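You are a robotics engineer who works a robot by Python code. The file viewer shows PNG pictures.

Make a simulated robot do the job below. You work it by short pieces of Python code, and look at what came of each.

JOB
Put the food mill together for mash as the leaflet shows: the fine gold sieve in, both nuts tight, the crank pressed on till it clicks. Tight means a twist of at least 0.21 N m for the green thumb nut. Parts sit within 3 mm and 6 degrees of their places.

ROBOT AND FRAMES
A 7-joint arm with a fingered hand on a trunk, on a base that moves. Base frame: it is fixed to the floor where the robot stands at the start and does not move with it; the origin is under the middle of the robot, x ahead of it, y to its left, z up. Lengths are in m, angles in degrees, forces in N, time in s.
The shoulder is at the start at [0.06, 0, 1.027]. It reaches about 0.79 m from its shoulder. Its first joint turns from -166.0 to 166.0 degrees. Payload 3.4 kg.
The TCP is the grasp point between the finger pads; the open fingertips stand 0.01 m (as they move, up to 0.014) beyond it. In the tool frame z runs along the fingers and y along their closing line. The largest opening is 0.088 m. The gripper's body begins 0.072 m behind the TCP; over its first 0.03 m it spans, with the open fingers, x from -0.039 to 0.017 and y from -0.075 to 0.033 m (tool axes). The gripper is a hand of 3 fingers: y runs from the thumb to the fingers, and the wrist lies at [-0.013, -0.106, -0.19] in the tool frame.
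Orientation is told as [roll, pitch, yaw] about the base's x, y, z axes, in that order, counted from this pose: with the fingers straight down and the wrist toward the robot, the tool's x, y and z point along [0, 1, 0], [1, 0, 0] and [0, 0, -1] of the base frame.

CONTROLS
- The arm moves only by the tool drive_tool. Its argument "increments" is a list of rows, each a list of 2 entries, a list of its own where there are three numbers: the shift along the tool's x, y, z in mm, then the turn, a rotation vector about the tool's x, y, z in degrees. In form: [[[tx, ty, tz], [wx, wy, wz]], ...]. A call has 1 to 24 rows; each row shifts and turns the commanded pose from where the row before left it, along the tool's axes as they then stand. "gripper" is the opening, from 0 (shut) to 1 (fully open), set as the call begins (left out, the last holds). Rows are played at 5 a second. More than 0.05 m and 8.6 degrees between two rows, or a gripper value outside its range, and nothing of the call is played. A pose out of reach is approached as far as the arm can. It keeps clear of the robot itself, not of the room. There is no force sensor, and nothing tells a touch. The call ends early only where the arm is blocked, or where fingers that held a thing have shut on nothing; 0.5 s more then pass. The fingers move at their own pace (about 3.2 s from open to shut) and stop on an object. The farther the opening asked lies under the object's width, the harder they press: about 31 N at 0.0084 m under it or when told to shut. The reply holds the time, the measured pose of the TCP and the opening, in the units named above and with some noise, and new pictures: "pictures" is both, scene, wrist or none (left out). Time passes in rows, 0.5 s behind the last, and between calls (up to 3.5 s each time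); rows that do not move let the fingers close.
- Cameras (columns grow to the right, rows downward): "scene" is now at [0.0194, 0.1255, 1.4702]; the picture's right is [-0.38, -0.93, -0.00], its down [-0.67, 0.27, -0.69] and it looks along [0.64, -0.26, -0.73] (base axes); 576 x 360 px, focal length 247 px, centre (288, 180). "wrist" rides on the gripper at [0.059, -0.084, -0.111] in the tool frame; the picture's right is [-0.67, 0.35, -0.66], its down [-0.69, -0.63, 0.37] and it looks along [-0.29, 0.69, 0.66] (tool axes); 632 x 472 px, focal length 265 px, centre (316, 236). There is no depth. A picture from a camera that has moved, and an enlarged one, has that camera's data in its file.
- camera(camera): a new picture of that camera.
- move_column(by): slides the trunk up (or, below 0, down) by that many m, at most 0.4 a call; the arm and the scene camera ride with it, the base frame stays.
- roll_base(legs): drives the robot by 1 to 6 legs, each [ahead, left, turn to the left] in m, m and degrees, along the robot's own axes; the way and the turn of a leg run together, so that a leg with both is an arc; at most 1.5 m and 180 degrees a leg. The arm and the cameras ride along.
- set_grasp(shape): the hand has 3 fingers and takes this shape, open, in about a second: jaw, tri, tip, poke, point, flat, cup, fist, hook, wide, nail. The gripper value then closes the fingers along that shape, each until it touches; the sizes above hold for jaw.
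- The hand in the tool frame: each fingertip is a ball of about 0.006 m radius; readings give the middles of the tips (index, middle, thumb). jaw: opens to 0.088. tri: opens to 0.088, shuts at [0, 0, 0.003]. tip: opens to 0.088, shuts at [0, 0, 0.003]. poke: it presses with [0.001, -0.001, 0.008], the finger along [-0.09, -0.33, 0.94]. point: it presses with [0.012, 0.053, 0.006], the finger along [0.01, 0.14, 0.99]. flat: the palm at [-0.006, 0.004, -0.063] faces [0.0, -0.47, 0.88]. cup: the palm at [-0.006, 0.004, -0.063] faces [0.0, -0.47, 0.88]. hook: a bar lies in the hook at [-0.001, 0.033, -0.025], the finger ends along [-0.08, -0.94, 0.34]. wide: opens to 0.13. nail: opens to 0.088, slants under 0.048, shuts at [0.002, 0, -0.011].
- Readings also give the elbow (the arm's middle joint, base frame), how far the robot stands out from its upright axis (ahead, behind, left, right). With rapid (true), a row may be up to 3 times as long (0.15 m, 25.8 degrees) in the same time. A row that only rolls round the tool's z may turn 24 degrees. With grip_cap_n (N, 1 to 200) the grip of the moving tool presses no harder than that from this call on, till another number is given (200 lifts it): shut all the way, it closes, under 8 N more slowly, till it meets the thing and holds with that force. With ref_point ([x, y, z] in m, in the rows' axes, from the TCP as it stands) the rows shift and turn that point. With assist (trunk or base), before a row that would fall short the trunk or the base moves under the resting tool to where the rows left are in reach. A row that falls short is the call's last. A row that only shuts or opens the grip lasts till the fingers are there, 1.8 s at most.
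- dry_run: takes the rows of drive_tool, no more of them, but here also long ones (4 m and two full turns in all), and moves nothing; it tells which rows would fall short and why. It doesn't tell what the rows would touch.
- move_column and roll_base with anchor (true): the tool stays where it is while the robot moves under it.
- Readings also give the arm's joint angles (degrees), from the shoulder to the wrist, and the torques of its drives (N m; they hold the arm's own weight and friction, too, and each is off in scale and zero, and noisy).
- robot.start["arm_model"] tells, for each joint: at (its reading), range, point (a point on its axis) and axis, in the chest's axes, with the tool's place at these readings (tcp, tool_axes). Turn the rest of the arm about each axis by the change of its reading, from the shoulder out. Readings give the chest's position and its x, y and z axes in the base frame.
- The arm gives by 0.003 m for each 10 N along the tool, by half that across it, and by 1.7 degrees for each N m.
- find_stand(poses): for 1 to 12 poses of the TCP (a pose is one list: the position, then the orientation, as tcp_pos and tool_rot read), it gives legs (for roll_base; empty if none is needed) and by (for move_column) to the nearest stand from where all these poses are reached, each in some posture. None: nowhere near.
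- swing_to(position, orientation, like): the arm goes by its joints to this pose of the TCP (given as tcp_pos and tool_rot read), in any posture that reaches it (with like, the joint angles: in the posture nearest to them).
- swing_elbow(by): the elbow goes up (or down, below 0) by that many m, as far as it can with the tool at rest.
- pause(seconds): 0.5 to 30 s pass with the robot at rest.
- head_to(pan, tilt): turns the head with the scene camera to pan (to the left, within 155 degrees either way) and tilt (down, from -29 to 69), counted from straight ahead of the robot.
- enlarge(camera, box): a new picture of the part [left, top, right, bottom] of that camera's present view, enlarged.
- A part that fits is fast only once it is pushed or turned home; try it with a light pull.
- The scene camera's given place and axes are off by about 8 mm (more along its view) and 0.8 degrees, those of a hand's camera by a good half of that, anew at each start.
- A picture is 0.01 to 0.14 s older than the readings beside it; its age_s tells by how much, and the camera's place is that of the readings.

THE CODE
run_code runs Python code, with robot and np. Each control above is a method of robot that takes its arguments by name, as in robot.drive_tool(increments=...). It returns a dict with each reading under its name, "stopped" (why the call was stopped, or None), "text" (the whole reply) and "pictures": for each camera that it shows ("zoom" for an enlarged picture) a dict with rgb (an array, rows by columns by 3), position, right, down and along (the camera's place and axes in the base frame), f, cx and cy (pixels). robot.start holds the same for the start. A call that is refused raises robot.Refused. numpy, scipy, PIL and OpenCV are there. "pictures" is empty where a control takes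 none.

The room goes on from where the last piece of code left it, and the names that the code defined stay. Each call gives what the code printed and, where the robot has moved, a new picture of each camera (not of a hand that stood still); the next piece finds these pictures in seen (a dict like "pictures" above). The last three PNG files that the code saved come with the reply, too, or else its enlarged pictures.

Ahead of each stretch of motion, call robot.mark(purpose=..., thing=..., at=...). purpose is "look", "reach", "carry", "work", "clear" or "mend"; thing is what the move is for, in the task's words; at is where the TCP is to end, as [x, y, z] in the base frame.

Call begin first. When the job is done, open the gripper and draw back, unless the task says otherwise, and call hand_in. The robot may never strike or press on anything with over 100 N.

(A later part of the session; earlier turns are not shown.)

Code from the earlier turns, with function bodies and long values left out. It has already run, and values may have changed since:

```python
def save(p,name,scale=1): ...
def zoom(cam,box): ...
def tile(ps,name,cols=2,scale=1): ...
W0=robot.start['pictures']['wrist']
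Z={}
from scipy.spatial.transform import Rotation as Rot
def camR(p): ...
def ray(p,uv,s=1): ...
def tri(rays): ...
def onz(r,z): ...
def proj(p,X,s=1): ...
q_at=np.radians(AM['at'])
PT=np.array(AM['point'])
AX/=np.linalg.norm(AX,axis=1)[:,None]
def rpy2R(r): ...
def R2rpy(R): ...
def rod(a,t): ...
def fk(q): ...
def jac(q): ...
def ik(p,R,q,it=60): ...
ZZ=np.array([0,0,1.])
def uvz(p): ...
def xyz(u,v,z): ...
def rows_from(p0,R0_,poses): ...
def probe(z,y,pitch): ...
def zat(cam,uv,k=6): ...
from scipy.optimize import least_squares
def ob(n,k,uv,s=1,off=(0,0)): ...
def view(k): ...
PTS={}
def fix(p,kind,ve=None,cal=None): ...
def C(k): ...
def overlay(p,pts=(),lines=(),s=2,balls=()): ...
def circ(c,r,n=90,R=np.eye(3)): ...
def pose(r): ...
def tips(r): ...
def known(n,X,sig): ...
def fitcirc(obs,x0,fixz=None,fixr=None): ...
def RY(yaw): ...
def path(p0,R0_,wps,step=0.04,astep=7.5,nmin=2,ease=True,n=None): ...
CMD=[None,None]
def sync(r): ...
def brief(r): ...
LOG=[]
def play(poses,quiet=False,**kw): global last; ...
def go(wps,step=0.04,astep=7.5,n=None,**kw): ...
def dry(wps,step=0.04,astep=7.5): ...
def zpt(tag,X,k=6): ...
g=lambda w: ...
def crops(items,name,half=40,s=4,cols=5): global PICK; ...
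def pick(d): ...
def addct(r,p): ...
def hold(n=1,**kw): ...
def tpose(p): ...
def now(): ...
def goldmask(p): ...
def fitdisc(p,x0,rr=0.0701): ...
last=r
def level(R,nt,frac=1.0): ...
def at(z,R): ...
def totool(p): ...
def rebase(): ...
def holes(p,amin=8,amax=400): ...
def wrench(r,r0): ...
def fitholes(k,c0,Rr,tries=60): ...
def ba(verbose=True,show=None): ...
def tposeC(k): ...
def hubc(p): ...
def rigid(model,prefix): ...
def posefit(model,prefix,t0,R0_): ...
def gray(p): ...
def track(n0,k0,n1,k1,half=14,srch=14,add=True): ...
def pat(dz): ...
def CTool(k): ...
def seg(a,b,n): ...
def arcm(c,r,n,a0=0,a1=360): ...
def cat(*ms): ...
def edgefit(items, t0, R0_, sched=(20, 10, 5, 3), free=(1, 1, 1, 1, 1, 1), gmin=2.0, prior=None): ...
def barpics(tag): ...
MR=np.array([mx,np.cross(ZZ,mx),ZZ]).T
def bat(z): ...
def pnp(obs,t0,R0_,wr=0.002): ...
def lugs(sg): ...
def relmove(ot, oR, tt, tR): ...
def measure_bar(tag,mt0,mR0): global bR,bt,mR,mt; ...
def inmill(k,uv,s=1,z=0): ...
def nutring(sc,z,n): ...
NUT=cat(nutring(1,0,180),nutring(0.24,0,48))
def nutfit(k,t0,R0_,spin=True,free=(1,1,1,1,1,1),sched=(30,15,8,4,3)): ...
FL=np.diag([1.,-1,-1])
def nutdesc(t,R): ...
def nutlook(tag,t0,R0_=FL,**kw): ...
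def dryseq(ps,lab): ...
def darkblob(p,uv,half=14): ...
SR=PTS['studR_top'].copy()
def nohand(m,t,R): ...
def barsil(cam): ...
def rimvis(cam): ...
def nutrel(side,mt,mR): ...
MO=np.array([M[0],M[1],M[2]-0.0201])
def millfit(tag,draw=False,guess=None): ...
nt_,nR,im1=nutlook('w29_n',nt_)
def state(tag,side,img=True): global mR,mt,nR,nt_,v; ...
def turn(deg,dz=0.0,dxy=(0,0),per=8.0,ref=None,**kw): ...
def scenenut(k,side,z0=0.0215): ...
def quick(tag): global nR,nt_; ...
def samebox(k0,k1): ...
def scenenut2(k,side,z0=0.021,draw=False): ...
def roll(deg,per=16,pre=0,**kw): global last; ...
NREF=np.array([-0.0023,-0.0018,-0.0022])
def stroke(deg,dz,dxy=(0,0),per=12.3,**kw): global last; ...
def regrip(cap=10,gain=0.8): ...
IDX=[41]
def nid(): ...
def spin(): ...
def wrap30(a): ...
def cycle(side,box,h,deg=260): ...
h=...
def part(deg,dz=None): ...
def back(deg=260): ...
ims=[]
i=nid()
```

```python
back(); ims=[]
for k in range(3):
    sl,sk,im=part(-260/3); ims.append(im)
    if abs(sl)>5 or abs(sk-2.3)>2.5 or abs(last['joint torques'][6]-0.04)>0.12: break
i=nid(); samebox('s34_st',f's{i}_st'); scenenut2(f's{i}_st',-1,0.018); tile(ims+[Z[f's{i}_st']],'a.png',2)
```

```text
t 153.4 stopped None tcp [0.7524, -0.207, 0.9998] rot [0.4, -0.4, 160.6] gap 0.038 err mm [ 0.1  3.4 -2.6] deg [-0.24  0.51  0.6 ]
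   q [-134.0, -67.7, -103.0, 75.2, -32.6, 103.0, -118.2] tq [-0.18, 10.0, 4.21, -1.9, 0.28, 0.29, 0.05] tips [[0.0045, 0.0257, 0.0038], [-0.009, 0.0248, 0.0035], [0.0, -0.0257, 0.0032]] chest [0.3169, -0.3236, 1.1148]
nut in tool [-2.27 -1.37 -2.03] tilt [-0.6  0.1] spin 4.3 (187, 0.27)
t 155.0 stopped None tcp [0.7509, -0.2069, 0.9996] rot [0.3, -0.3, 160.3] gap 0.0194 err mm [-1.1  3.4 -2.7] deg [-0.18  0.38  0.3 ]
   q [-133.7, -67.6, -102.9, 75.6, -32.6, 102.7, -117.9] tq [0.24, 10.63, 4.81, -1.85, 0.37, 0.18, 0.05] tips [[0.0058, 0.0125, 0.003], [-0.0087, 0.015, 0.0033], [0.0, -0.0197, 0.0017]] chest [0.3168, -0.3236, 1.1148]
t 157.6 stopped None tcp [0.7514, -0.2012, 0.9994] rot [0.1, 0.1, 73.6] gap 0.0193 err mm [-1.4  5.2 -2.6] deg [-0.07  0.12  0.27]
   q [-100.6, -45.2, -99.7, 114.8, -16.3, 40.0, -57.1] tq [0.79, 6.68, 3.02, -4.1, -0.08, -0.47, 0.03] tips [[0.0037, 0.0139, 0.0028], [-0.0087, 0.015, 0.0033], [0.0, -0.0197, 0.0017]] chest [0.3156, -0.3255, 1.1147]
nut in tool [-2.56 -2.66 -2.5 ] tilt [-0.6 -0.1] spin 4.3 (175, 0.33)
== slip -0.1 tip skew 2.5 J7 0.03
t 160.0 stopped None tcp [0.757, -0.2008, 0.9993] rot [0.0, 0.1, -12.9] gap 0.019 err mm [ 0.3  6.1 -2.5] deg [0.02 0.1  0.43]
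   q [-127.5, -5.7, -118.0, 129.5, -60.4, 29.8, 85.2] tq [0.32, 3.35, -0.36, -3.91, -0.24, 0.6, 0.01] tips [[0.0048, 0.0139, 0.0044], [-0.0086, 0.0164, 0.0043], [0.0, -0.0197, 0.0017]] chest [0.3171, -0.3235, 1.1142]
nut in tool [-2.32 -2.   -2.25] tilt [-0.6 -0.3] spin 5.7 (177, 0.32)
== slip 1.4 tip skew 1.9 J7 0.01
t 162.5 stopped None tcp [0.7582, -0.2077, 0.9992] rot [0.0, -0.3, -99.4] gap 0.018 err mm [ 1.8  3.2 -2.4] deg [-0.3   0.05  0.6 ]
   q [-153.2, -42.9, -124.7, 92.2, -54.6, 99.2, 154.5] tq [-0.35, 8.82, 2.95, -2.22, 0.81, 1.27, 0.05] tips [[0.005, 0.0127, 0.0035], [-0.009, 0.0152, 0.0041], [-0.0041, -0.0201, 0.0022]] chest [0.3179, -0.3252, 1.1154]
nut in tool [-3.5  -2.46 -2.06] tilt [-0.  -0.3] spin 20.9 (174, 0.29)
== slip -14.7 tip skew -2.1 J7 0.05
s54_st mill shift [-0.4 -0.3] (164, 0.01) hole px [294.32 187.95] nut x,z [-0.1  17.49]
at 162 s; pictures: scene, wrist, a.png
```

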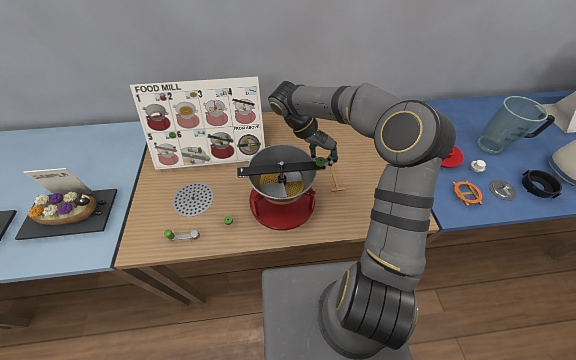

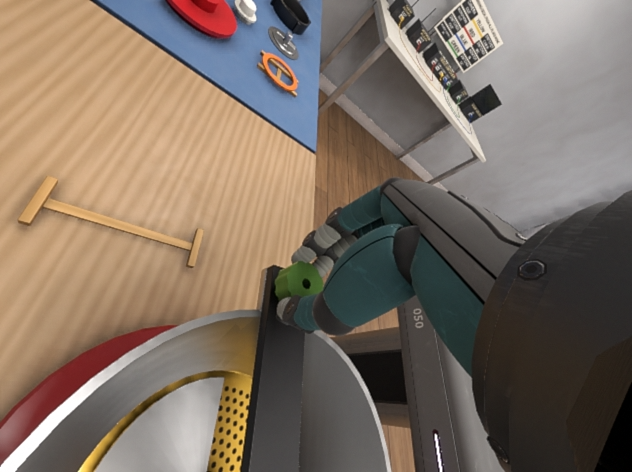

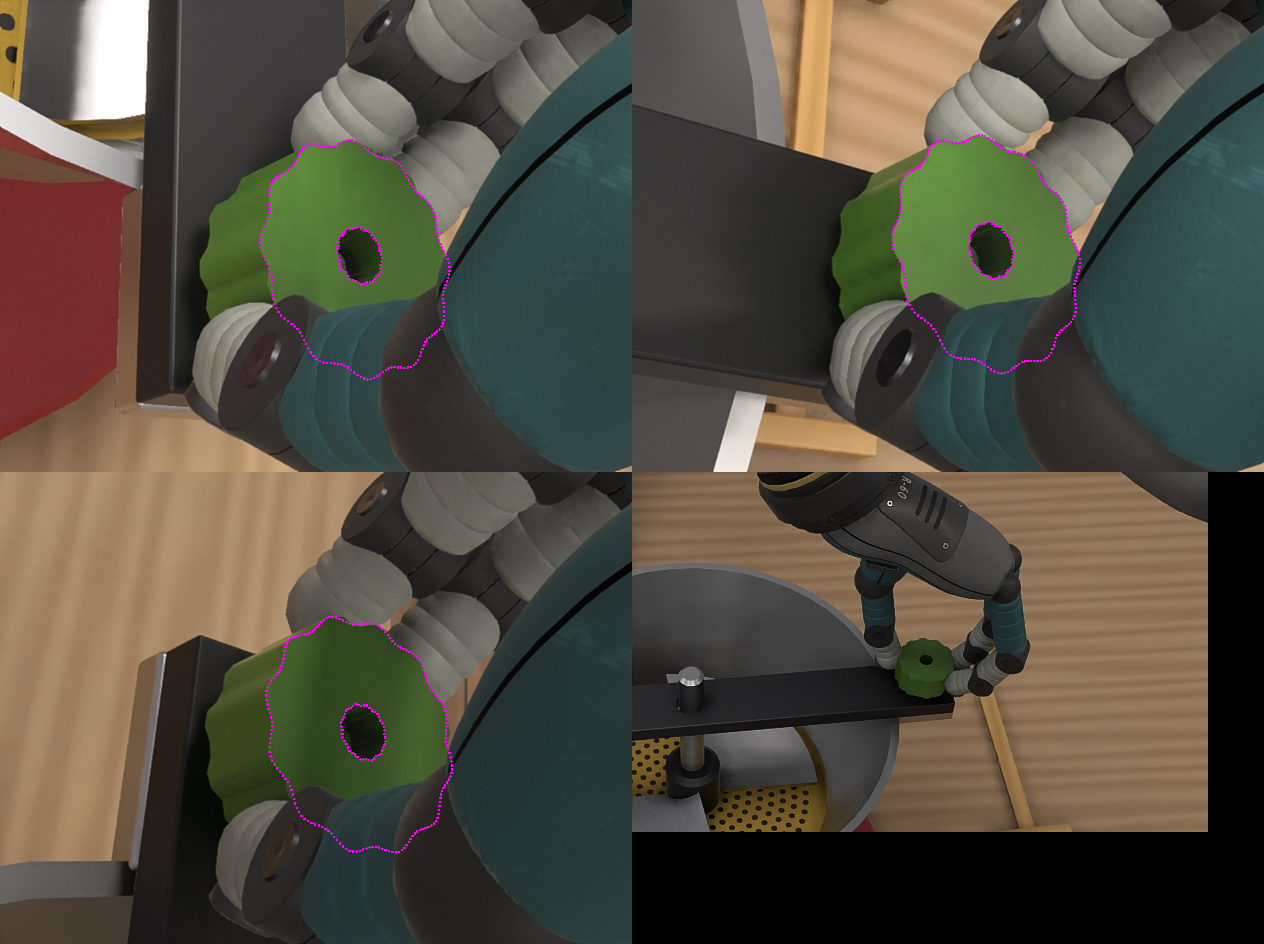

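```python
def greg(q):
    R=np.eye(3);t=np.zeros(3);P=[];A=[];Rs_=[]
    for i in range(7):
        P.append(R@PT[i]+t);A.append(R@AX[i]); Ri=rod(AX[i],q[i]-q_at[i]); t=R@(PT[i]-Ri@PT[i])+t; R=R@Ri; Rs_.append(R)
    Y=np.zeros((7,21))
    for j in range(7):
        for i in range(j,7): Y[j,3*i:3*i+3]=np.cross(ZZ*9.81,A[j])@Rs_[i]
    return Y
free=[r for _,_,r in LOG if (r['time']<85 and not 24<r['time']<26.5 and not 46<r['time']<47 and not 68<r['time']<69) or r['finger_gap']>0.03]
Ys=np.array([greg(np.radians(r['joint angles'])) for r in free]); TQ=np.array([r['joint torques'] for r in free]); sg=np.array([.3,.35,.25,.3,.08,.08,.025])
def gres(x): return np.r_[(((Ys@x[:21])*(1+x[21:28])+x[28:35]-TQ)/sg).ravel(),x[:21]/2,x[21:28]/0.06,x[28:35]/(sg*4)]
GX=least_squares(gres,np.zeros(35)).x
def gpred(r): return (greg(np.radians(r['joint angles']))@GX[:21])*(1+GX[21:28])+GX[28:35]
E=np.array([np.array(r['joint torques'])-gpred(r) for r in free]); SG=E.std(0)*1.1; print(len(free),SG,GX[21:28],GX[28:35])
def wr(rs,pt=(-0.0025,-0.002,0.003),mprior=0.06):
    rs=rs if isinstance(rs,list) else [rs]; r=rs[-1]; e=np.mean([np.array(a['joint torques'])-gpred(a) for a in rs],0)/(1+GX[21:28])
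    p,R,P,A=fk(np.radians(r['joint angles'])); c=p+R@np.array(pt); J=np.c_[np.cross(A,c-P)@R,A@R]
    s=SG*np.sqrt(0.25+0.75/len(rs)); W=J/s[:,None]; Pm=np.diag(1/np.array([30,30,30,mprior,mprior,2.])**2); Cv=np.linalg.inv(W.T@W+Pm)
    return Cv@W.T@(e/s),np.sqrt(np.diag(Cv)),e
for _,_,r in LOG[-16:]:
    w,sd,e=wr(r); print(r['time'],r['tool_rot'][2],r['finger_gap'],'F',np.round(w[:3],1),'M',np.round(w[3:],3),'sd',sd[5].round(3),'e',np.round(e,2))
```

```text
31 [0.3159 0.3586 0.228  0.3071 0.0628 0.0687 0.0286] [ 0.0001 -0.0177  0.0027  0.0351  0.0138 -0.0366  0.0003] [ 0.1162 -0.4313 -0.5455  0.1252 -0.0657 -0.0079  0.0189]
109.8 -99.7 0.0221 F [-1.4  1.7  1.4] M [-0.01  -0.018  0.103] sd 0.046 e [ 0.16 -1.13 -0.77  0.17  0.28  0.38  0.03]
115.2 160.4 0.0386 F [-0.5 -0.3 -0.3] M [0.011 0.025 0.027] sd 0.045 e [-0.43  0.28  0.09 -0.25 -0.01 -0.09  0.03]
116.4 160.3 0.0215 F [-0.4 -1.7 -0.4] M [ 0.006 -0.006  0.017] sd 0.045 e [ 0.45  0.52  0.05 -0.28 -0.21 -0.22 -0.02]
121.7 -99.7 0.0198 F [-3.   1.9  1.6] M [-0.    -0.025  0.1  ] sd 0.046 e [ 0.21 -1.4  -0.56  0.63  0.6   0.53 -0.03]
127.2 160.3 0.0385 F [ 0.1 -0.1  0.2] M [-0.004  0.014 -0.059] sd 0.045 e [-0.32 -0.15 -0.14 -0.28 -0.06  0.06 -0.04]
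128.9 160.2 0.0177 F [-1.  -0.8  0.5] M [ 0.004 -0.001  0.049] sd 0.045 e [-0.05  0.21 -0.06 -0.1  -0.07 -0.33 -0.01]
135.0 -99.4 0.02 F [-2.7  1.4  1.2] M [ 0.008 -0.012  0.041] sd 0.046 e [ 0.27 -0.86 -0.28  0.87  0.53  0.4  -0.06]
140.5 160.4 0.0398 F [-0.3 -0.2  0.2] M [ 0.008 -0.007  0.013] sd 0.044 e [ 0.29 -0.21  0.23  0.27 -0.04 -0.1  -0.  ]
141.7 160.3 0.0217 F [-0.3 -1.3  0.4] M [ 0.01  -0.003  0.015] sd 0.044 e [ 0.36  0.33 -0.12 -0.01 -0.21 -0.22 -0.01]
144.7 30.2 0.0185 F [-3.9 -3.2 -1.1] M [-0.01   0.008  0.051] sd 0.054 e [ 2.28  0.42 -1.66  0.05 -0.28  0.12 -0.11]
147.9 -99.5 0.0186 F [-4.2 -0.4 -1. ] M [ 0.009 -0.006  0.083] sd 0.046 e [-0.58 -0.12  0.77  0.79  0.86  0.41 -0.07]
153.4 160.6 0.038 F [0.2 0.1 0.6] M [-0.004  0.012 -0.045] sd 0.044 e [-0.3  -0.21 -0.27 -0.18 -0.06  0.05 -0.02]
155.0 160.3 0.0194 F [-0.3 -0.6 -1.1] M [ 0.003 -0.004 -0.015] sd 0.044 e [ 0.12  0.46  0.32 -0.13  0.02 -0.06 -0.02]
157.6 73.6 0.0193 F [-2.2 -1.2  0.6] M [0.005 0.006 0.05 ] sd 0.049 e [ 0.67  0.57 -0.88 -1.02 -0.35 -0.25 -0.04]
160.0 -12.9 0.019 F [-3.  -2.9 -2.4] M [-0.005 -0.035  0.075] sd 0.046 e [ 0.2  -0.48 -0.34  0.39  0.02  0.78 -0.06]
162.5 -99.4 0.018 F [-6.1  1.1 -1.3] M [-0.005 -0.009  0.211] sd 0.046 e [-0.47 -0.61  0.4   1.05  1.15  0.96 -0.02]
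at 162 s; pictures: none, as the robot has not moved
```

```python
def showwr(r):
    w,sd,e=wr(r); print('== F',np.round(w[:3],1),'Mz',np.round(w[5],3),'sd',sd[5].round(3),'e',np.round(e,2)); return w
if dryseq([(CMD[0],RY(y)) for y in(-105,-110,-114)],'more'):
    r=play([(CMD[0],CMD[1])]*2,gripper=0,grip_cap_n=24); showwr(r); im0=quick(nid())
    sl,sk,im=part(-12); showwr(last)
    i=nid(); samebox('s34_st',f's{i}_st'); scenenut2(f's{i}_st',-1,0.018); tile([im0,im,Z[f's{i}_st']],'a.png',3)
```

```text
more ok
t 163.5 stopped None tcp [0.7584, -0.2075, 0.9992] rot [-0.1, -0.3, -99.2] gap 0.015 err mm [ 2.   3.4 -2.4] deg [-0.28  0.15  0.8 ]
   q [-153.2, -42.8, -124.7, 92.2, -54.6, 99.1, 154.4] tq [-0.02, 9.09, 2.9, -1.98, 0.87, 1.21, 0.01] tips [[0.0036, 0.012, 0.0025], [-0.0098, 0.0136, 0.0032], [-0.0012, -0.0198, 0.002]] chest [0.3179, -0.3251, 1.1154]
== F [-6.3  1.2 -1. ] Mz 0.18 sd 0.046 e [-0.14 -0.33  0.35  1.29  1.21  0.9  -0.06]
nut in tool [-3.3  -2.3  -2.23] tilt [ 0.1 -0.3] spin 16.6 (167, 0.32)
t 164.5 stopped None tcp [0.7571, -0.2143, 0.9982] rot [-0.1, -0.3, -111.8] gap 0.0078 err mm [ 1.2 -3.  -3.3] deg [-0.24  0.2   0.2 ]
   q [-154.3, -45.6, -126.8, 86.8, -49.8, 103.0, 162.5] tq [-5.04, 9.19, 7.38, -3.27, 2.04, -0.92, -0.21] tips [[0.0054, 0.0064, 0.0022], [-0.0088, 0.0099, 0.0032], [0.01, 0.0045, -0.0044]] chest [0.3171, -0.3267, 1.1152]
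nut in tool [ 1.21 -7.74 -8.98] tilt [ 2.  -2.6] spin 2.0 (88, 0.58)
== slip -14.6 tip skew 11.7 J7 -0.21
== F [ -8.2 -10.8  -1. ] Mz 0.108 sd 0.046 e [-5.16 -0.71  4.82 -0.02  2.31 -1.35 -0.28]
s57_st mill shift [-0.6 -0.2] (164, 0.01) hole px [289.75 188.32] nut x,z [-0.05 17.14]
at 164 s; pictures: scene, wrist, a.png
```

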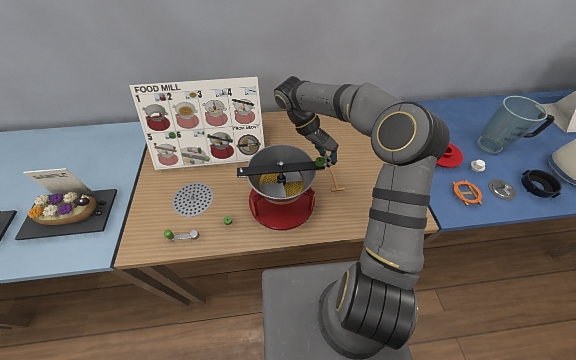

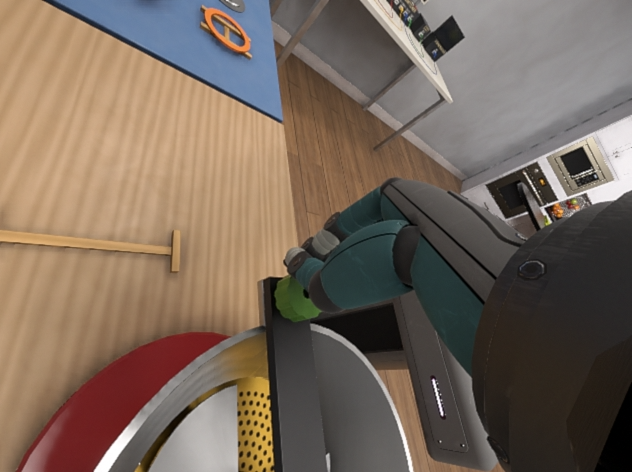

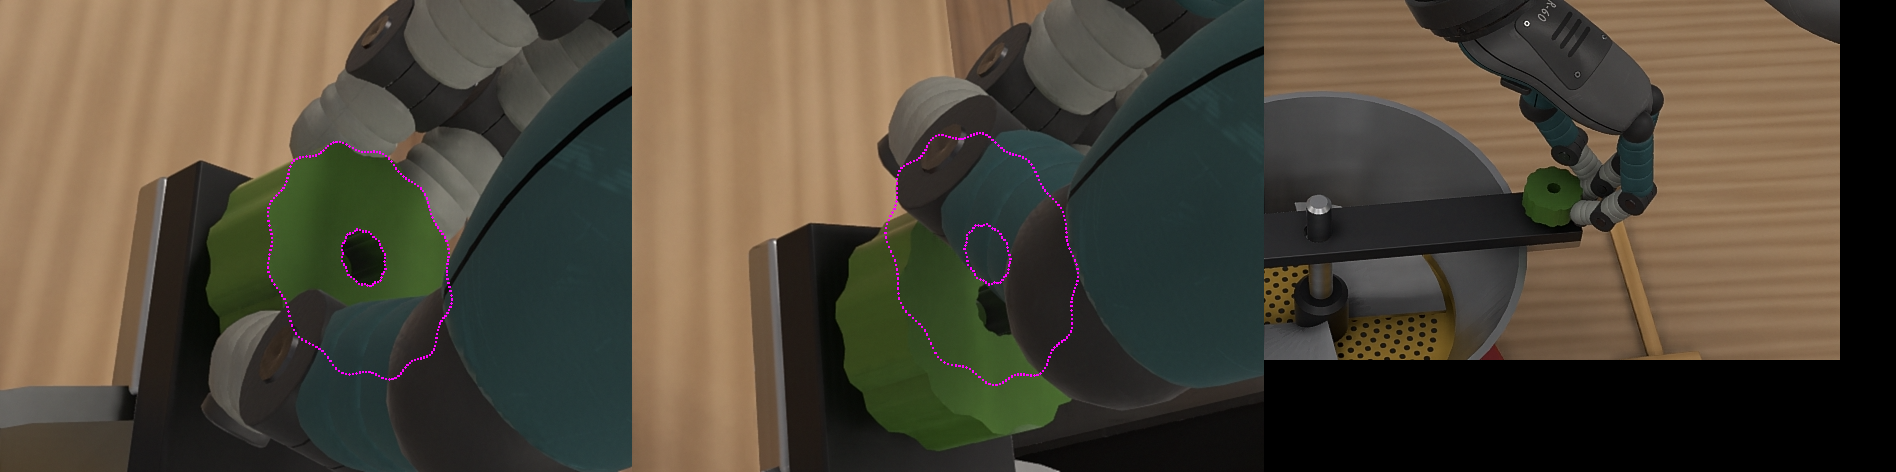

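```python
def scenespin(k,side,z0=0.0175):
    p=C(k); S_=MO+MR@np.array([side*0.114,0,0.008+z0]); uv=darkblob(p,proj(p,S_),11); t0=onz(ray(p,uv),S_[2]); best=None
    for sp in range(0,30,5):
        t,R,q=edgefit([(p,nutring(1,0,180))],t0,Rot.from_euler('z',sp,degrees=True).as_matrix(),sched=(3,2,2),free=(1,1,0,0,0,1))
        if best is None or q[1]<best[0]: best=(q[1],np.degrees(np.arctan2(R[1,0],R[0,0]))%30,q)
    print(k,'world spin',round(best[1],1),best[2]); return best[1]
for k in('s45_st','s49_st','s54_st','s57_st'): scenespin(k,-1)
robot.mark(purpose='mend',thing='green thumb nut',at=(SR+[0,0,0.002]).tolist())
p=CMD[0].copy();R=CMD[1].copy(); c=p+R@(NREF*[1,1,0])
NREF=np.array([-0.0012,-0.0018,-0.0036])
def cp(yaw,dz): return (c-RY(yaw)@(NREF*[1,1,0])+[0,0,dz],RY(yaw))
ps=[(p+[0,0,0.001],R),(p+[0,0,0.005],R),(p+[0,0,0.011],R),cp(-108,0.015),cp(-101,0.016),cp(-93,0.016),cp(-85,0.016),cp(-77,0.015),cp(-69,0.012),cp(-61,0.007),cp(-54,0.002),cp(-50,0.0)]
r=play(ps,gripper=g(0.040)); showwr(r)
nt_=NREF.copy(); im=quick(nid()); i=IDX[0]; samebox('s34_st',f's{i}_st'); scenenut2(f's{i}_st',-1,0.0175); scenespin(f's{i}_st',-1); tile([im,Z[f's{i}_st']],'a.png',2)
```

```text
s45_st world spin 2.7 (180, 0.23)
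s49_st world spin 12.8 (178, 0.29)
s54_st world spin 10.1 (180, 0.22)
s57_st world spin 7.7 (180, 0.23)
t 168.7 stopped None tcp [0.7566, -0.2053, 1.0] rot [-0.4, -0.1, -49.4] gap 0.0405 err mm [ 0.1  4.  -1.5] deg [-0.33  0.24  0.6 ]
   q [-134.3, -30.3, -109.8, 117.1, -71.5, 73.3, 122.7] tq [-0.16, 5.47, 1.93, -3.38, -0.44, 0.23, 0.09] tips [[0.0049, 0.027, 0.004], [-0.0093, 0.0264, 0.003], [-0.0001, -0.0268, 0.0017]] chest [0.3169, -0.3233, 1.115]
== F [-0.2  0.3  1.3] Mz 0.037 sd 0.046 e [-0.28 -0.91 -0.36  0.27  0.05  0.09  0.02]
nut in tool [-0.58 -2.79 -2.24] tilt [-0.1 -0.1] spin 27.1 (197, 0.28)
s58_st mill shift [-0.4 -0.2] (157, 0.07) hole px [294.01 187.48] nut x,z [-0.1  17.28]
s58_st world spin 8.1 (180, 0.18)
at 169 s; pictures: scene, wrist, a.png
```

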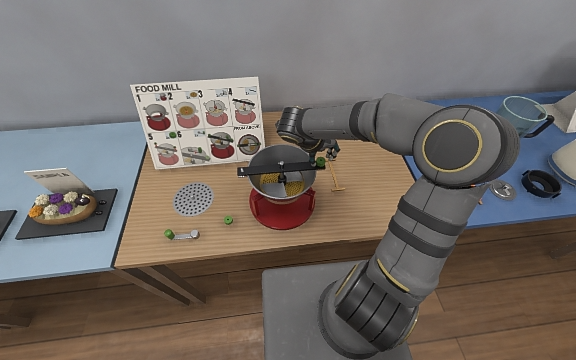

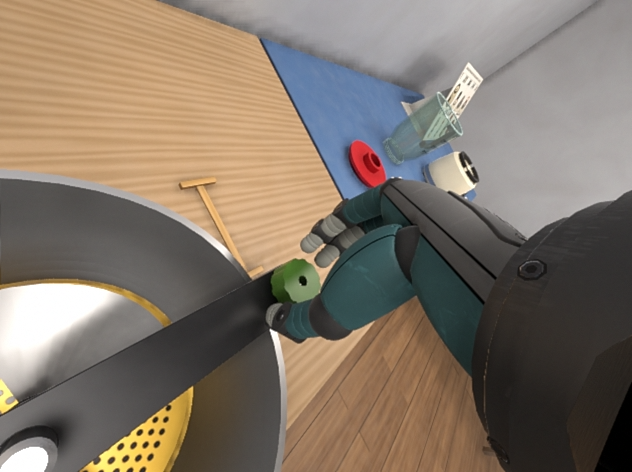

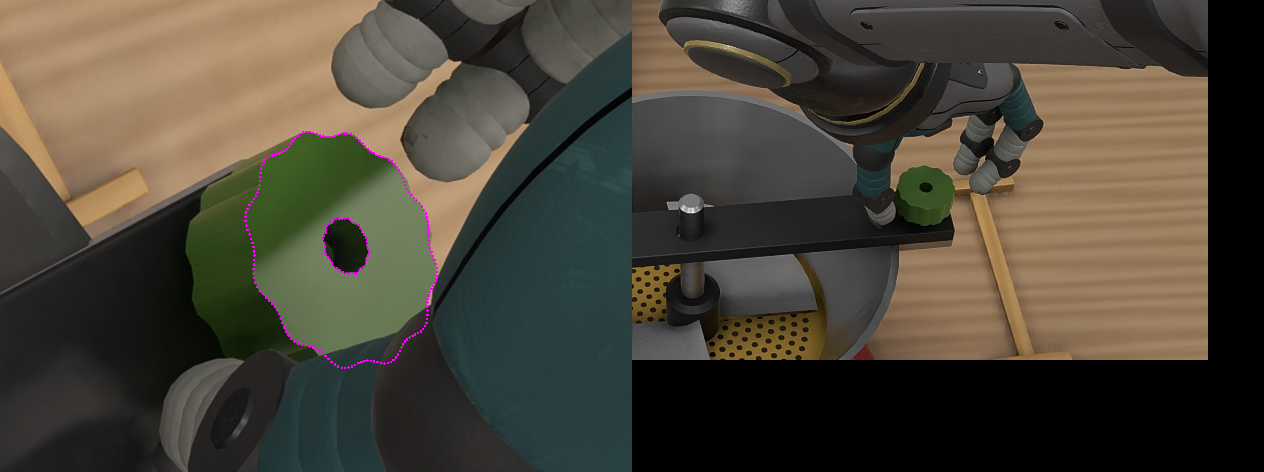

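```python
robot.mark(purpose='work',thing='green thumb nut',at=(SR+[0,0,0.002]).tolist())
def wspin(): return (spin()+last['tool_rot'][2])%30
r=regrip(cap=16,gain=0.9); showwr(r); ims=[quick(nid())]; print('world',wspin())
for k in range(2):
    sl,sk,im=part(-7,dz=0); w=showwr(last); ims.append(im); print('world',wspin())
    if w[5]>0.33 or abs(sk-2)>6: break
tile(ims,'a.png',3)
```

```text
t 169.8 stopped None tcp [0.7558, -0.2056, 0.9984] rot [-0.4, 0.0, -49.5] gap 0.0209 err mm [-0.6  2.7 -1.9] deg [-0.26  0.31  0.5 ]
   q [-134.4, -30.3, -109.9, 117.4, -71.6, 73.3, 123.0] tq [-0.4, 5.33, 2.42, -3.17, -0.17, 0.02, 0.07] tips [[0.0048, 0.015, 0.0037], [-0.0093, 0.0154, 0.0046], [-0.0002, -0.0215, 0.0036]] chest [0.317, -0.3235, 1.115]
== F [-0.1 -1.1  1.6] Mz 0.03 sd 0.046 e [-0.52 -1.05  0.13  0.46  0.32 -0.14 -0.  ]
nut in tool [ 0.07 -1.98 -3.09] tilt [-0.4  0. ] spin 26.9 (167, 0.31)
world 7.438699805448437
t 170.6 stopped None tcp [0.755, -0.2041, 0.998] rot [-0.3, -0.3, -56.6] gap 0.0184 err mm [-1.3  4.5 -2.3] deg [-0.42  0.09  0.4 ]
   q [-138.3, -32.2, -112.4, 114.1, -69.6, 78.1, 127.9] tq [-0.29, 6.26, 2.51, -3.34, -0.16, 0.46, 0.0] tips [[0.006, 0.0142, 0.0034], [-0.0089, 0.0155, 0.0028], [-0.001, -0.0178, 0.0013]] chest [0.3173, -0.3233, 1.115]
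nut in tool [-0.11 -1.83 -4.05] tilt [0.2 0.6] spin 3.6 (161, 0.4)
== slip 6.7 tip skew 0.4 J7 0.0
== F [-1.9 -1.  -0.6] Mz 0.005 sd 0.046 e [-0.41 -0.63  0.13  0.23  0.32  0.28 -0.07]
world 7.000696700019475
t 171.3 stopped None tcp [0.7551, -0.2036, 0.9984] rot [-0.2, -0.2, -63.2] gap 0.0182 err mm [-1.1  5.2 -1.9] deg [-0.27  0.09  0.8 ]
   q [-141.5, -34.1, -114.7, 110.8, -67.7, 82.2, 132.1] tq [0.18, 6.74, 1.95, -3.18, -0.01, 1.02, 0.13] tips [[0.0043, 0.0138, 0.0034], [-0.0089, 0.0155, 0.0028], [-0.0029, -0.0181, 0.0021]] chest [0.3169, -0.3237, 1.1162]
nut in tool [-1.5  -1.67 -3.54] tilt [-0.2 -0.4] spin 10.6 (167, 0.26)
== slip 7.0 tip skew -0.6 J7 0.13
== F [-3.6  0.1 -1.2] Mz 0.218 sd 0.046 e [ 0.06 -0.63 -0.5   0.32  0.46  0.84  0.06]
world 7.412484950375273
at 171 s; pictures: scene, wrist, a.png
```

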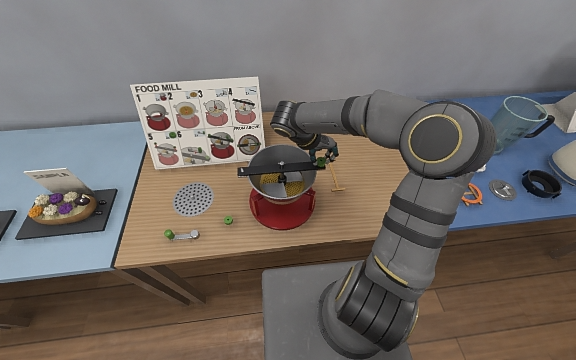

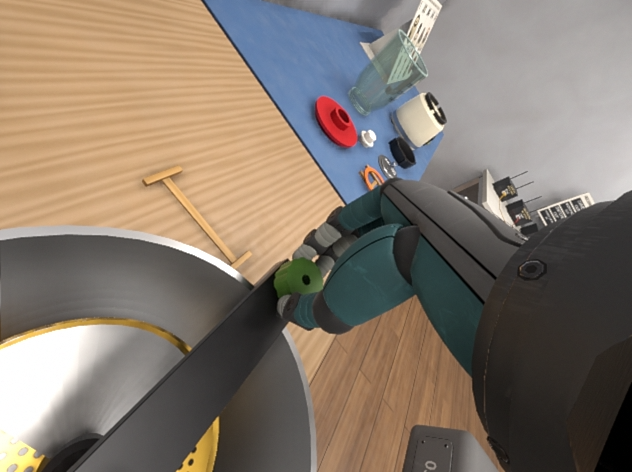

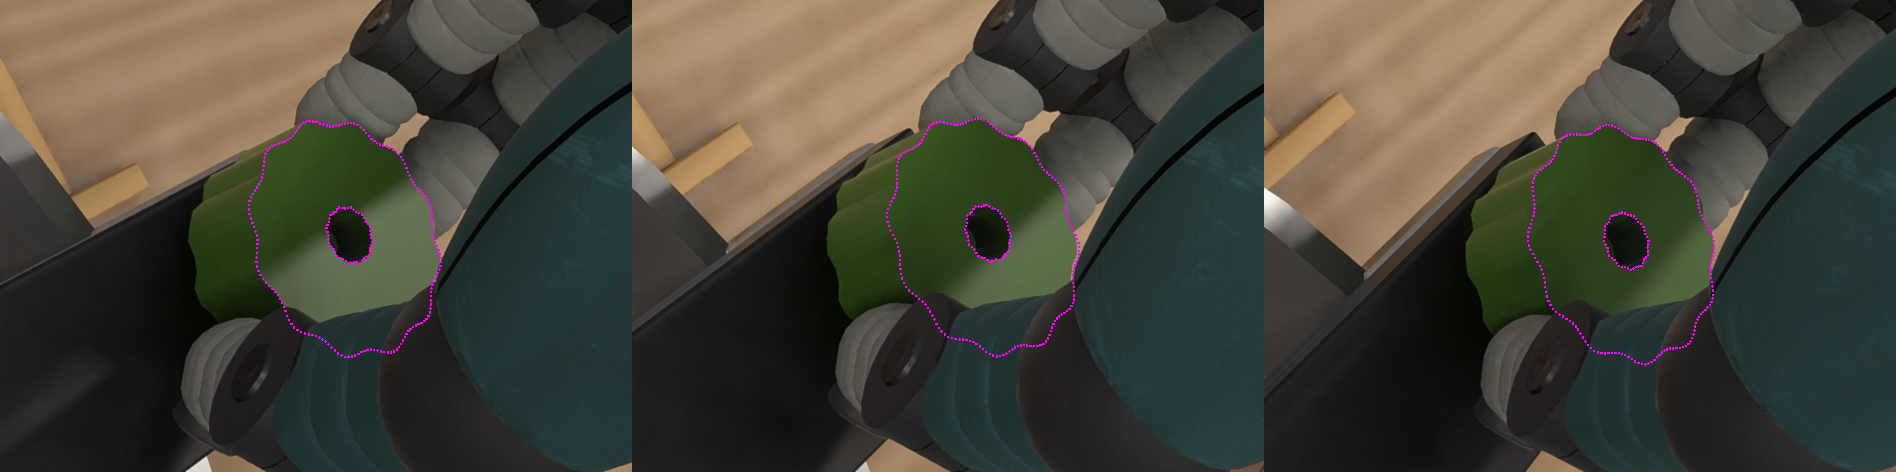

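```python
def tstep(deg=-6,py=-0.011):
    r=turn(deg,per=4,ref=[NREF[0],py,0]); w=showwr(r); im=quick(nid()); t=np.array(r['fingertips']); print('world',round(wspin(),1),'thumb x - nut x',round(1000*(t[2,0]-nt_[0]),1)); return w,im,t[2,0]-nt_[0]
ims=[]
for k in range(3):
    w,im,dx=tstep(); ims.append(im)
    if w[5]>0.34 or abs(dx)>0.006: break
tile(ims,'a.png',3)
```

```text
t 172.1 stopped None tcp [0.7547, -0.204, 0.9983] rot [-0.2, -0.2, -69.0] gap 0.0181 err mm [-0.4  5.4 -2. ] deg [-0.26  0.12  1.  ]
   q [-143.8, -35.6, -116.2, 108.1, -65.8, 85.5, 136.0] tq [0.08, 6.95, 1.79, -2.7, 0.43, 1.21, 0.16] tips [[0.0064, 0.015, 0.0037], [-0.0089, 0.0155, 0.0028], [-0.0029, -0.0181, 0.0021]] chest [0.3173, -0.3237, 1.1162]
== F [-5.1 -0.  -0.7] Mz 0.33 sd 0.046 e [-0.04 -0.77 -0.71  0.74  0.88  1.01  0.09]
nut in tool [-1.46 -1.23 -2.89] tilt [-0.6 -0.1] spin 14.9 (180, 0.27)
world 5.9 thumb x - nut x -1.4
t 172.9 stopped None tcp [0.7555, -0.2054, 0.9973] rot [0.1, -0.2, -75.0] gap 0.0177 err mm [ 1.4  4.4 -3. ] deg [-0.17 -0.15  1.  ]
   q [-145.9, -37.1, -117.7, 105.5, -63.9, 88.6, 140.1] tq [0.14, 6.47, 1.69, -2.08, 0.82, 1.16, 0.13] tips [[0.0069, 0.0138, 0.0038], [-0.0089, 0.0155, 0.0028], [-0.0021, -0.0179, 0.0019]] chest [0.3172, -0.3237, 1.1162]
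== F [-6.   0.1  1.4] Mz 0.349 sd 0.046 e [ 0.02 -1.6  -0.86  1.29  1.25  0.93  0.06]
nut in tool [-0.47 -0.99 -3.21] tilt [-0.5  0. ] spin 17.2 (186, 0.26)
world 2.2 thumb x - nut x -1.6
at 173 s; pictures: scene, wrist, a.png
```

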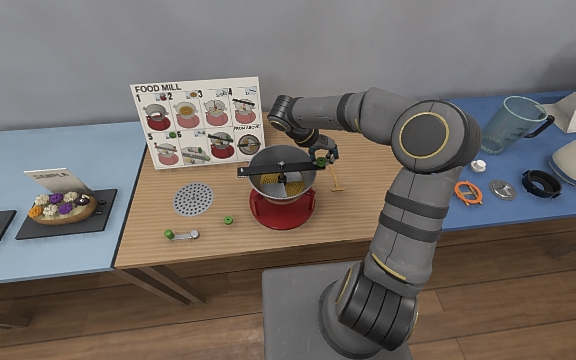

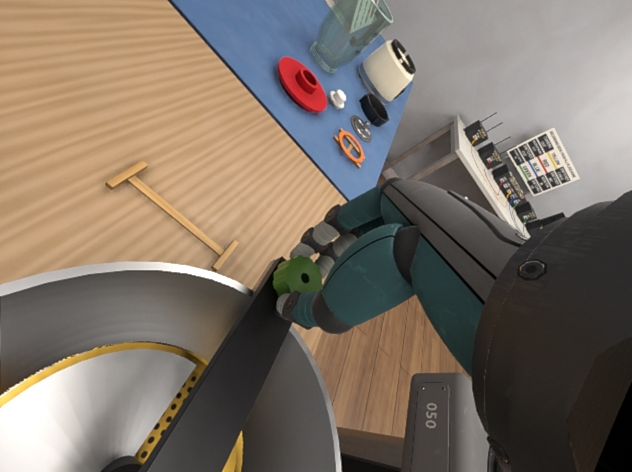

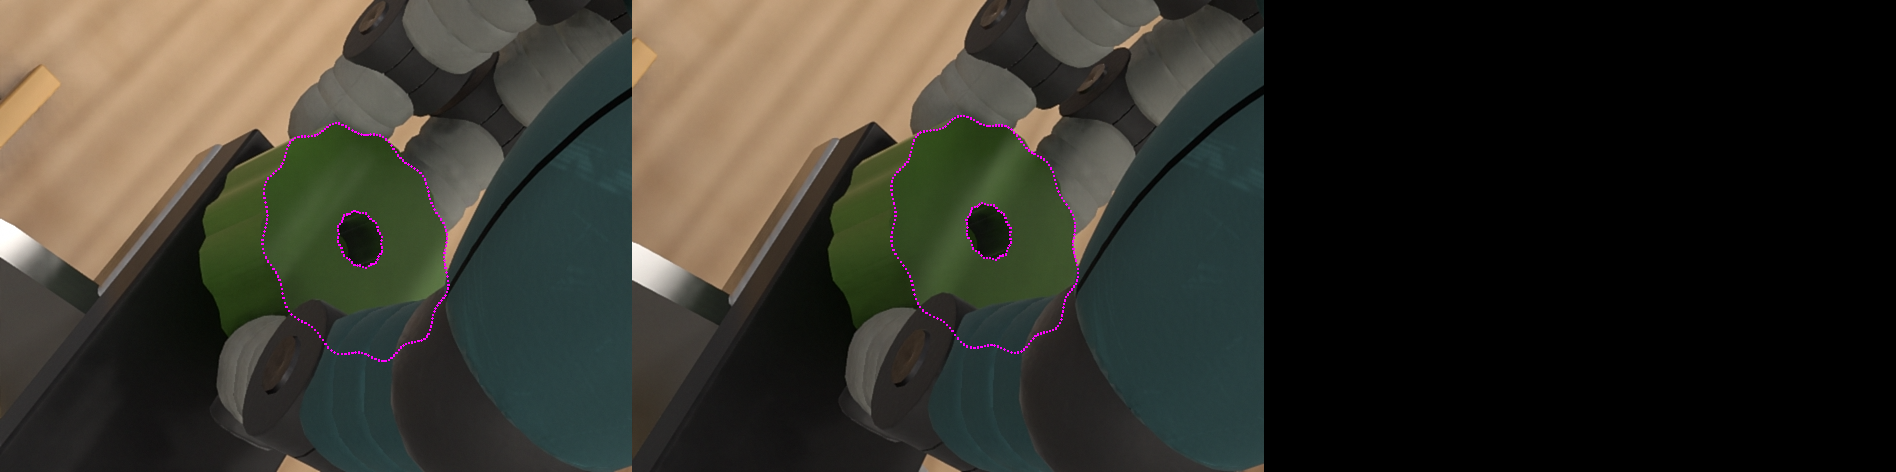

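```python
w,im,dx=tstep(-8,-0.008)
i=IDX[0]; samebox('s34_st',f's{i}_st'); scenenut2(f's{i}_st',-1,0.0175); scenespin(f's{i}_st',-1); tile([im,Z[f's{i}_st']],'a.png',2)
```

```text
t 173.7 stopped None tcp [0.7555, -0.2056, 0.9977] rot [-0.1, -0.4, -82.8] gap 0.0176 err mm [ 2.5  4.6 -2.6] deg [-0.41  0.05  1.2 ]
   q [-148.4, -39.2, -119.7, 101.4, -61.2, 92.6, 145.0] tq [0.01, 7.51, 2.03, -2.2, 0.88, 1.44, 0.17] tips [[0.0069, 0.0138, 0.0038], [-0.0091, 0.0143, 0.0032], [0.0, -0.0191, 0.0024]] chest [0.3174, -0.324, 1.1147]
== F [-6.8  0.8 -0.5] Mz 0.405 sd 0.046 e [-0.11 -1.01 -0.57  1.12  1.29  1.19  0.1 ]
nut in tool [-0.37 -0.96 -2.82] tilt [-0.5 -0.1] spin 17.2 (179, 0.29)
world 24.4 thumb x - nut x 0.4
s64_st mill shift [-0.5 -0.1] (158, 0.01) hole px [294.48 188.67] nut x,z [-0.11 17.13]
s64_st world spin 25.6 (164, 0.24)
at 174 s; pictures: scene, wrist, a.png
```

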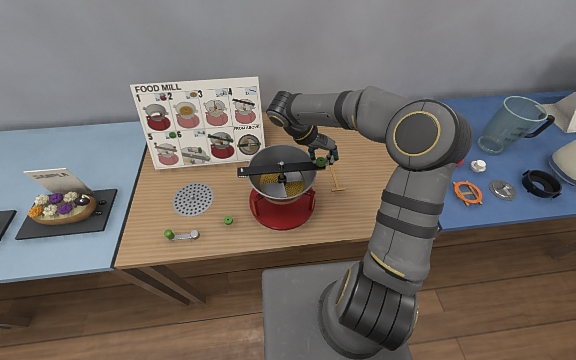

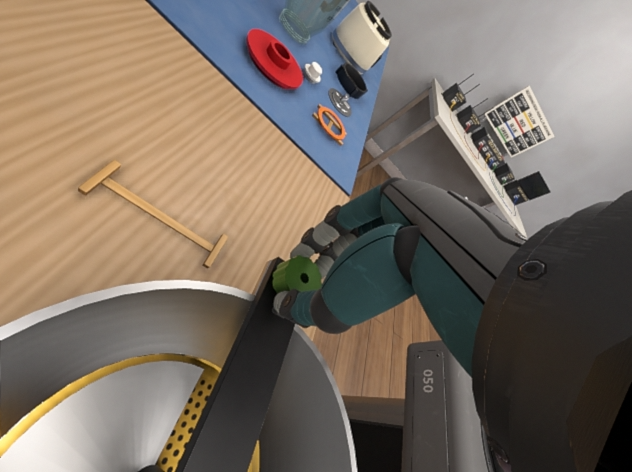

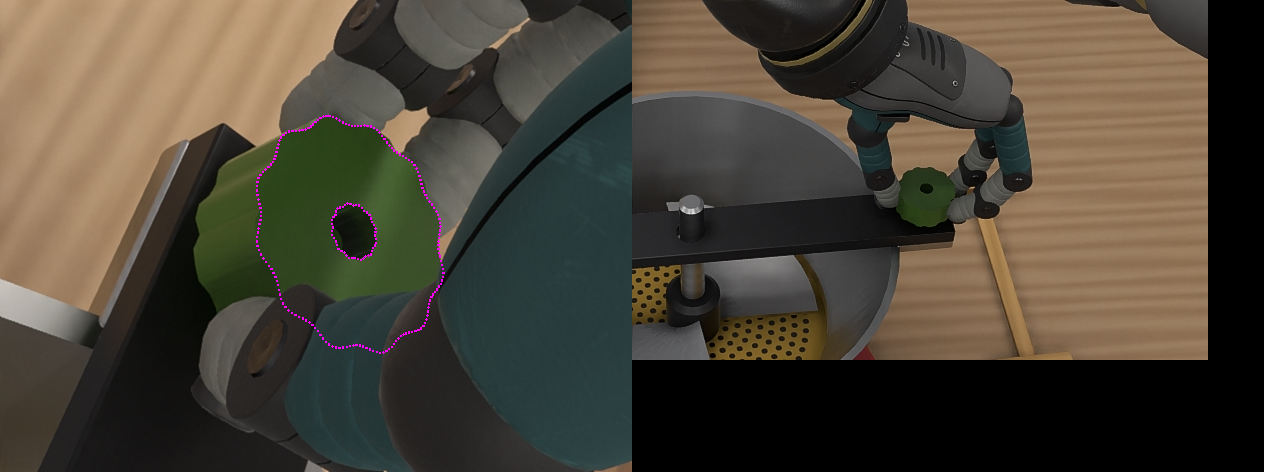

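```python
SL=PTS['studL_top'].copy(); Rn=RY(30); NREF=np.array([-0.0013,-0.0018,-0.0026]); G=PTS['nut1']-Rn@NREF
off=np.array([0.0,0.004,-0.002])   # measured minus commanded when unloaded
CMD[0]=CMD[0]+off; p=CMD[0].copy(); R=CMD[1].copy()
wp=[(p+[0,0,0.045],R),(xyz(0.645,-0.27,1.06),RY(-30)),(xyz(0.60,-0.10,1.02),RY(22)),(G+[0,0,0.04],Rn)]
dry(wp+[(G,Rn)])
for y0,y1 in((180,-80),(170,-90),(160,-100)):
    ps=path(p,R,wp+[(G,Rn)],n=8)+[(G+[0,0,0.2],RY(50)),(SL+[0,0,0.05],RY(100)),(SL+[0,0,0.04],RY(140))]+[(SL+[0,0,0.005],RY(y)) for y in np.linspace(y0,y1,9)]+[(SL+[0,0,0.005],RY(y)) for y in np.linspace(y1,y0,5)[1:]]
    dryseq(ps,(y0,y1))
```

```text
23 would fall short: row 22, 23 (row 22: joint 1, 2 at its end (1 is at the shoulder); short by 0.027 m and 0.0 degrees; another posture of the arm reaches the last pose; with assist the robot looks for a place from which the rows are in reach)
(180, -80) (7, np.float64(30.0), 'joint 1, 2 at its end (1 is at the shoulder)')
(170, -90) (7, np.float64(30.0), 'joint 1, 2 at its end (1 is at the shoulder)')
(160, -100) (7, np.float64(30.0), 'joint 1, 2 at its end (1 is at the shoulder)')
at 174 s; pictures: scene, wrist
```

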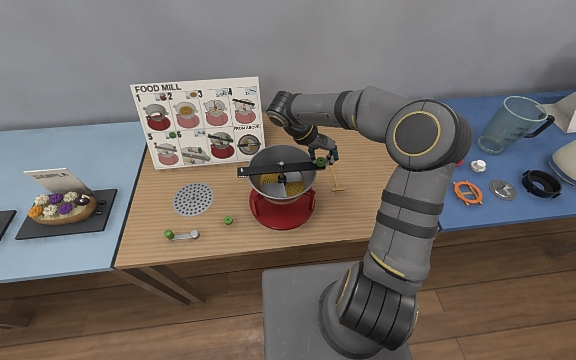

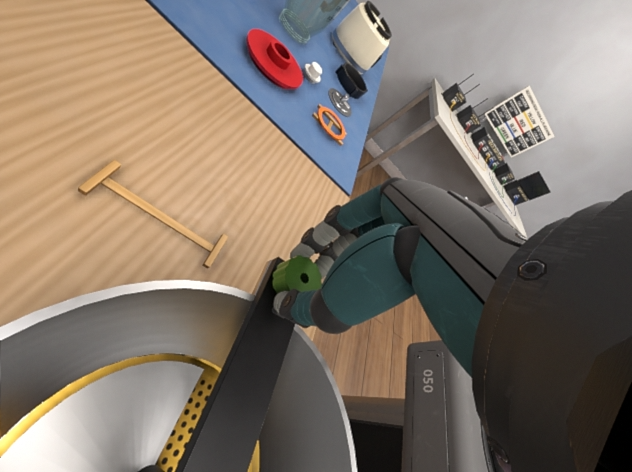

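```python
cands={'A':[(p+[0,0,0.045],RY(-78)),(xyz(0.645,-0.34,1.06),RY(0)),(xyz(0.60,-0.10,1.02),RY(26)),(G+[0,0,0.04],Rn)],
'B':[(p+[0,0,0.045],RY(-78)),(xyz(0.63,-0.30,1.04),RY(-10)),(xyz(0.59,-0.11,1.0),RY(15)),(G+[0,0,0.04],Rn)],
'C':[(p+[0,0,0.04],RY(-78)),(xyz(0.67,-0.37,1.04),RY(5)),(xyz(0.60,-0.10,1.02),RY(15)),(G+[0,0,0.04],Rn)]}
for k,wp in cands.items():
    print(k); dry(wp+[(G,Rn)])
    for y0,y1 in((180,-80),(165,-95)):
        ps=path(p,R,wp+[(G,Rn)],n=10)+[(G+[0,0,0.2],RY(50)),(SL+[0,0,0.04],RY(130))]+[(SL+[0,0,0.005],RY(y)) for y in np.linspace(y0,y1,8)]+[(SL+[0,0,0.005],RY(y)) for y in np.linspace(y1,y0,5)[1:]]
        dryseq(ps,(y0,y1))
```

```text
A
24 every row is in reach
(180, -80) ok
(165, -95) ok
B
23 every row is in reach
(180, -80) ok
(165, -95) ok
C
24 every row is in reach
(180, -80) ok
(165, -95) ok
at 174 s; pictures: scene, wrist
```

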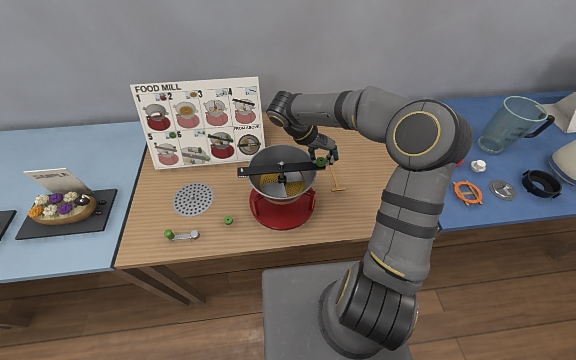

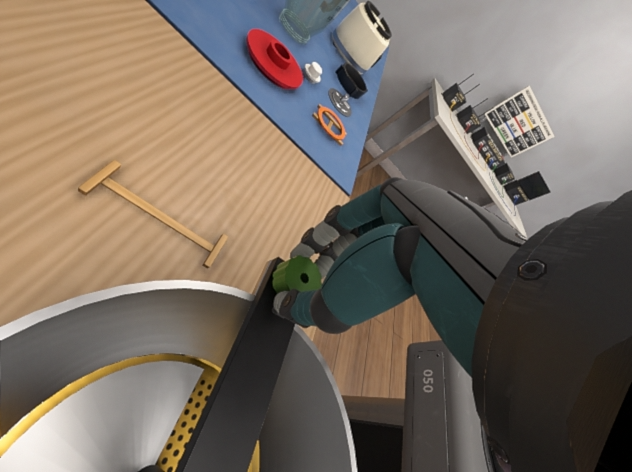

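```python
wp=[(xyz(0.65,-0.345,1.055),RY(2)),(xyz(0.595,-0.09,1.02),RY(24)),(G+[0,0,0.04],Rn)]
robot.mark(purpose='clear',thing='green thumb nut',at=(p+[0,0,0.04]).tolist())
play([(p,R)]*4+[(p+[0,0,0.004],R),(p+[0,0,0.017],RY(-82)),(p+[0,0,0.04],RY(-77))],gripper=g(0.046))
if dry(wp+[(G,Rn)]):
    robot.mark(purpose='reach',thing='green thumb nut',at=G.tolist())
    r=go(wp); print(uvz(r['elbow']))
    i=nid(); samebox('s34_st',f's{i}_st'); scenenut2(f's{i}_st',-1,0.0175); scenespin(f's{i}_st',-1)
    tp,R=pose(last); t0=R.T@(PTS['nut1']-tp); Z[f'w{i}_n']=zat('wrist',proj(CTool(W0),t0),6); nt_,nR,q=nutfit(f'w{i}_n',t0,FL); print(nutdesc(nt_,nR),q,t0)
    tile([overlay(CTool(f'w{i}_n'),s=1,lines=[nt_+NUT[0]@nR.T]),Z[f's{i}_st']],'a.png',2)
```

```text
t 176.7 stopped None tcp [0.7529, -0.2056, 1.0378] rot [-0.2, -0.4, -76.5] gap 0.0451 err mm [-0.1  0.6 -0.5] deg [-0.44  0.1   0.5 ]
   q [-144.5, -32.2, -115.9, 102.5, -59.1, 91.9, 135.8] tq [-0.18, 6.77, 1.87, -3.82, -0.32, 0.35, 0.06] tips [[0.0047, 0.0299, 0.0039], [-0.0089, 0.0294, 0.0031], [0.0001, -0.0293, 0.0036]] chest [0.3161, -0.3242, 1.1151]
24 every row is in reach
t 182.9 stopped None tcp [0.6076, 0.0646, 0.8524] rot [-0.1, 0.5, 30.6] gap 0.0451 err mm [-3.9 -1.9 -2.2] deg [-0.34  0.38  0.6 ]
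   q [-83.7, 43.0, -37.2, 118.9, 11.7, -3.1, 33.3] tq [0.67, -9.16, -3.21, -2.54, -0.06, -0.31, 0.02] tips [[0.0047, 0.0299, 0.0039], [-0.0089, 0.0294, 0.0031], [0.0001, -0.0293, 0.0036]] chest [0.3166, -0.3231, 1.1153]
[ 0.3235 -0.202   1.2883]
s65_st mill shift [-0.6 -0.3] (167, 0.02) hole px [295.45 187.02] nut x,z [-0.13 17.32]
s65_st world spin 25.5 (180, 0.15)
nut in tool [-1.46  2.13 34.12] tilt [-1.1  0.1] spin 18.8 (219, 0.3) [-0.0016  0.0029  0.0352]
at 183 s; pictures: scene, wrist, a.png
```

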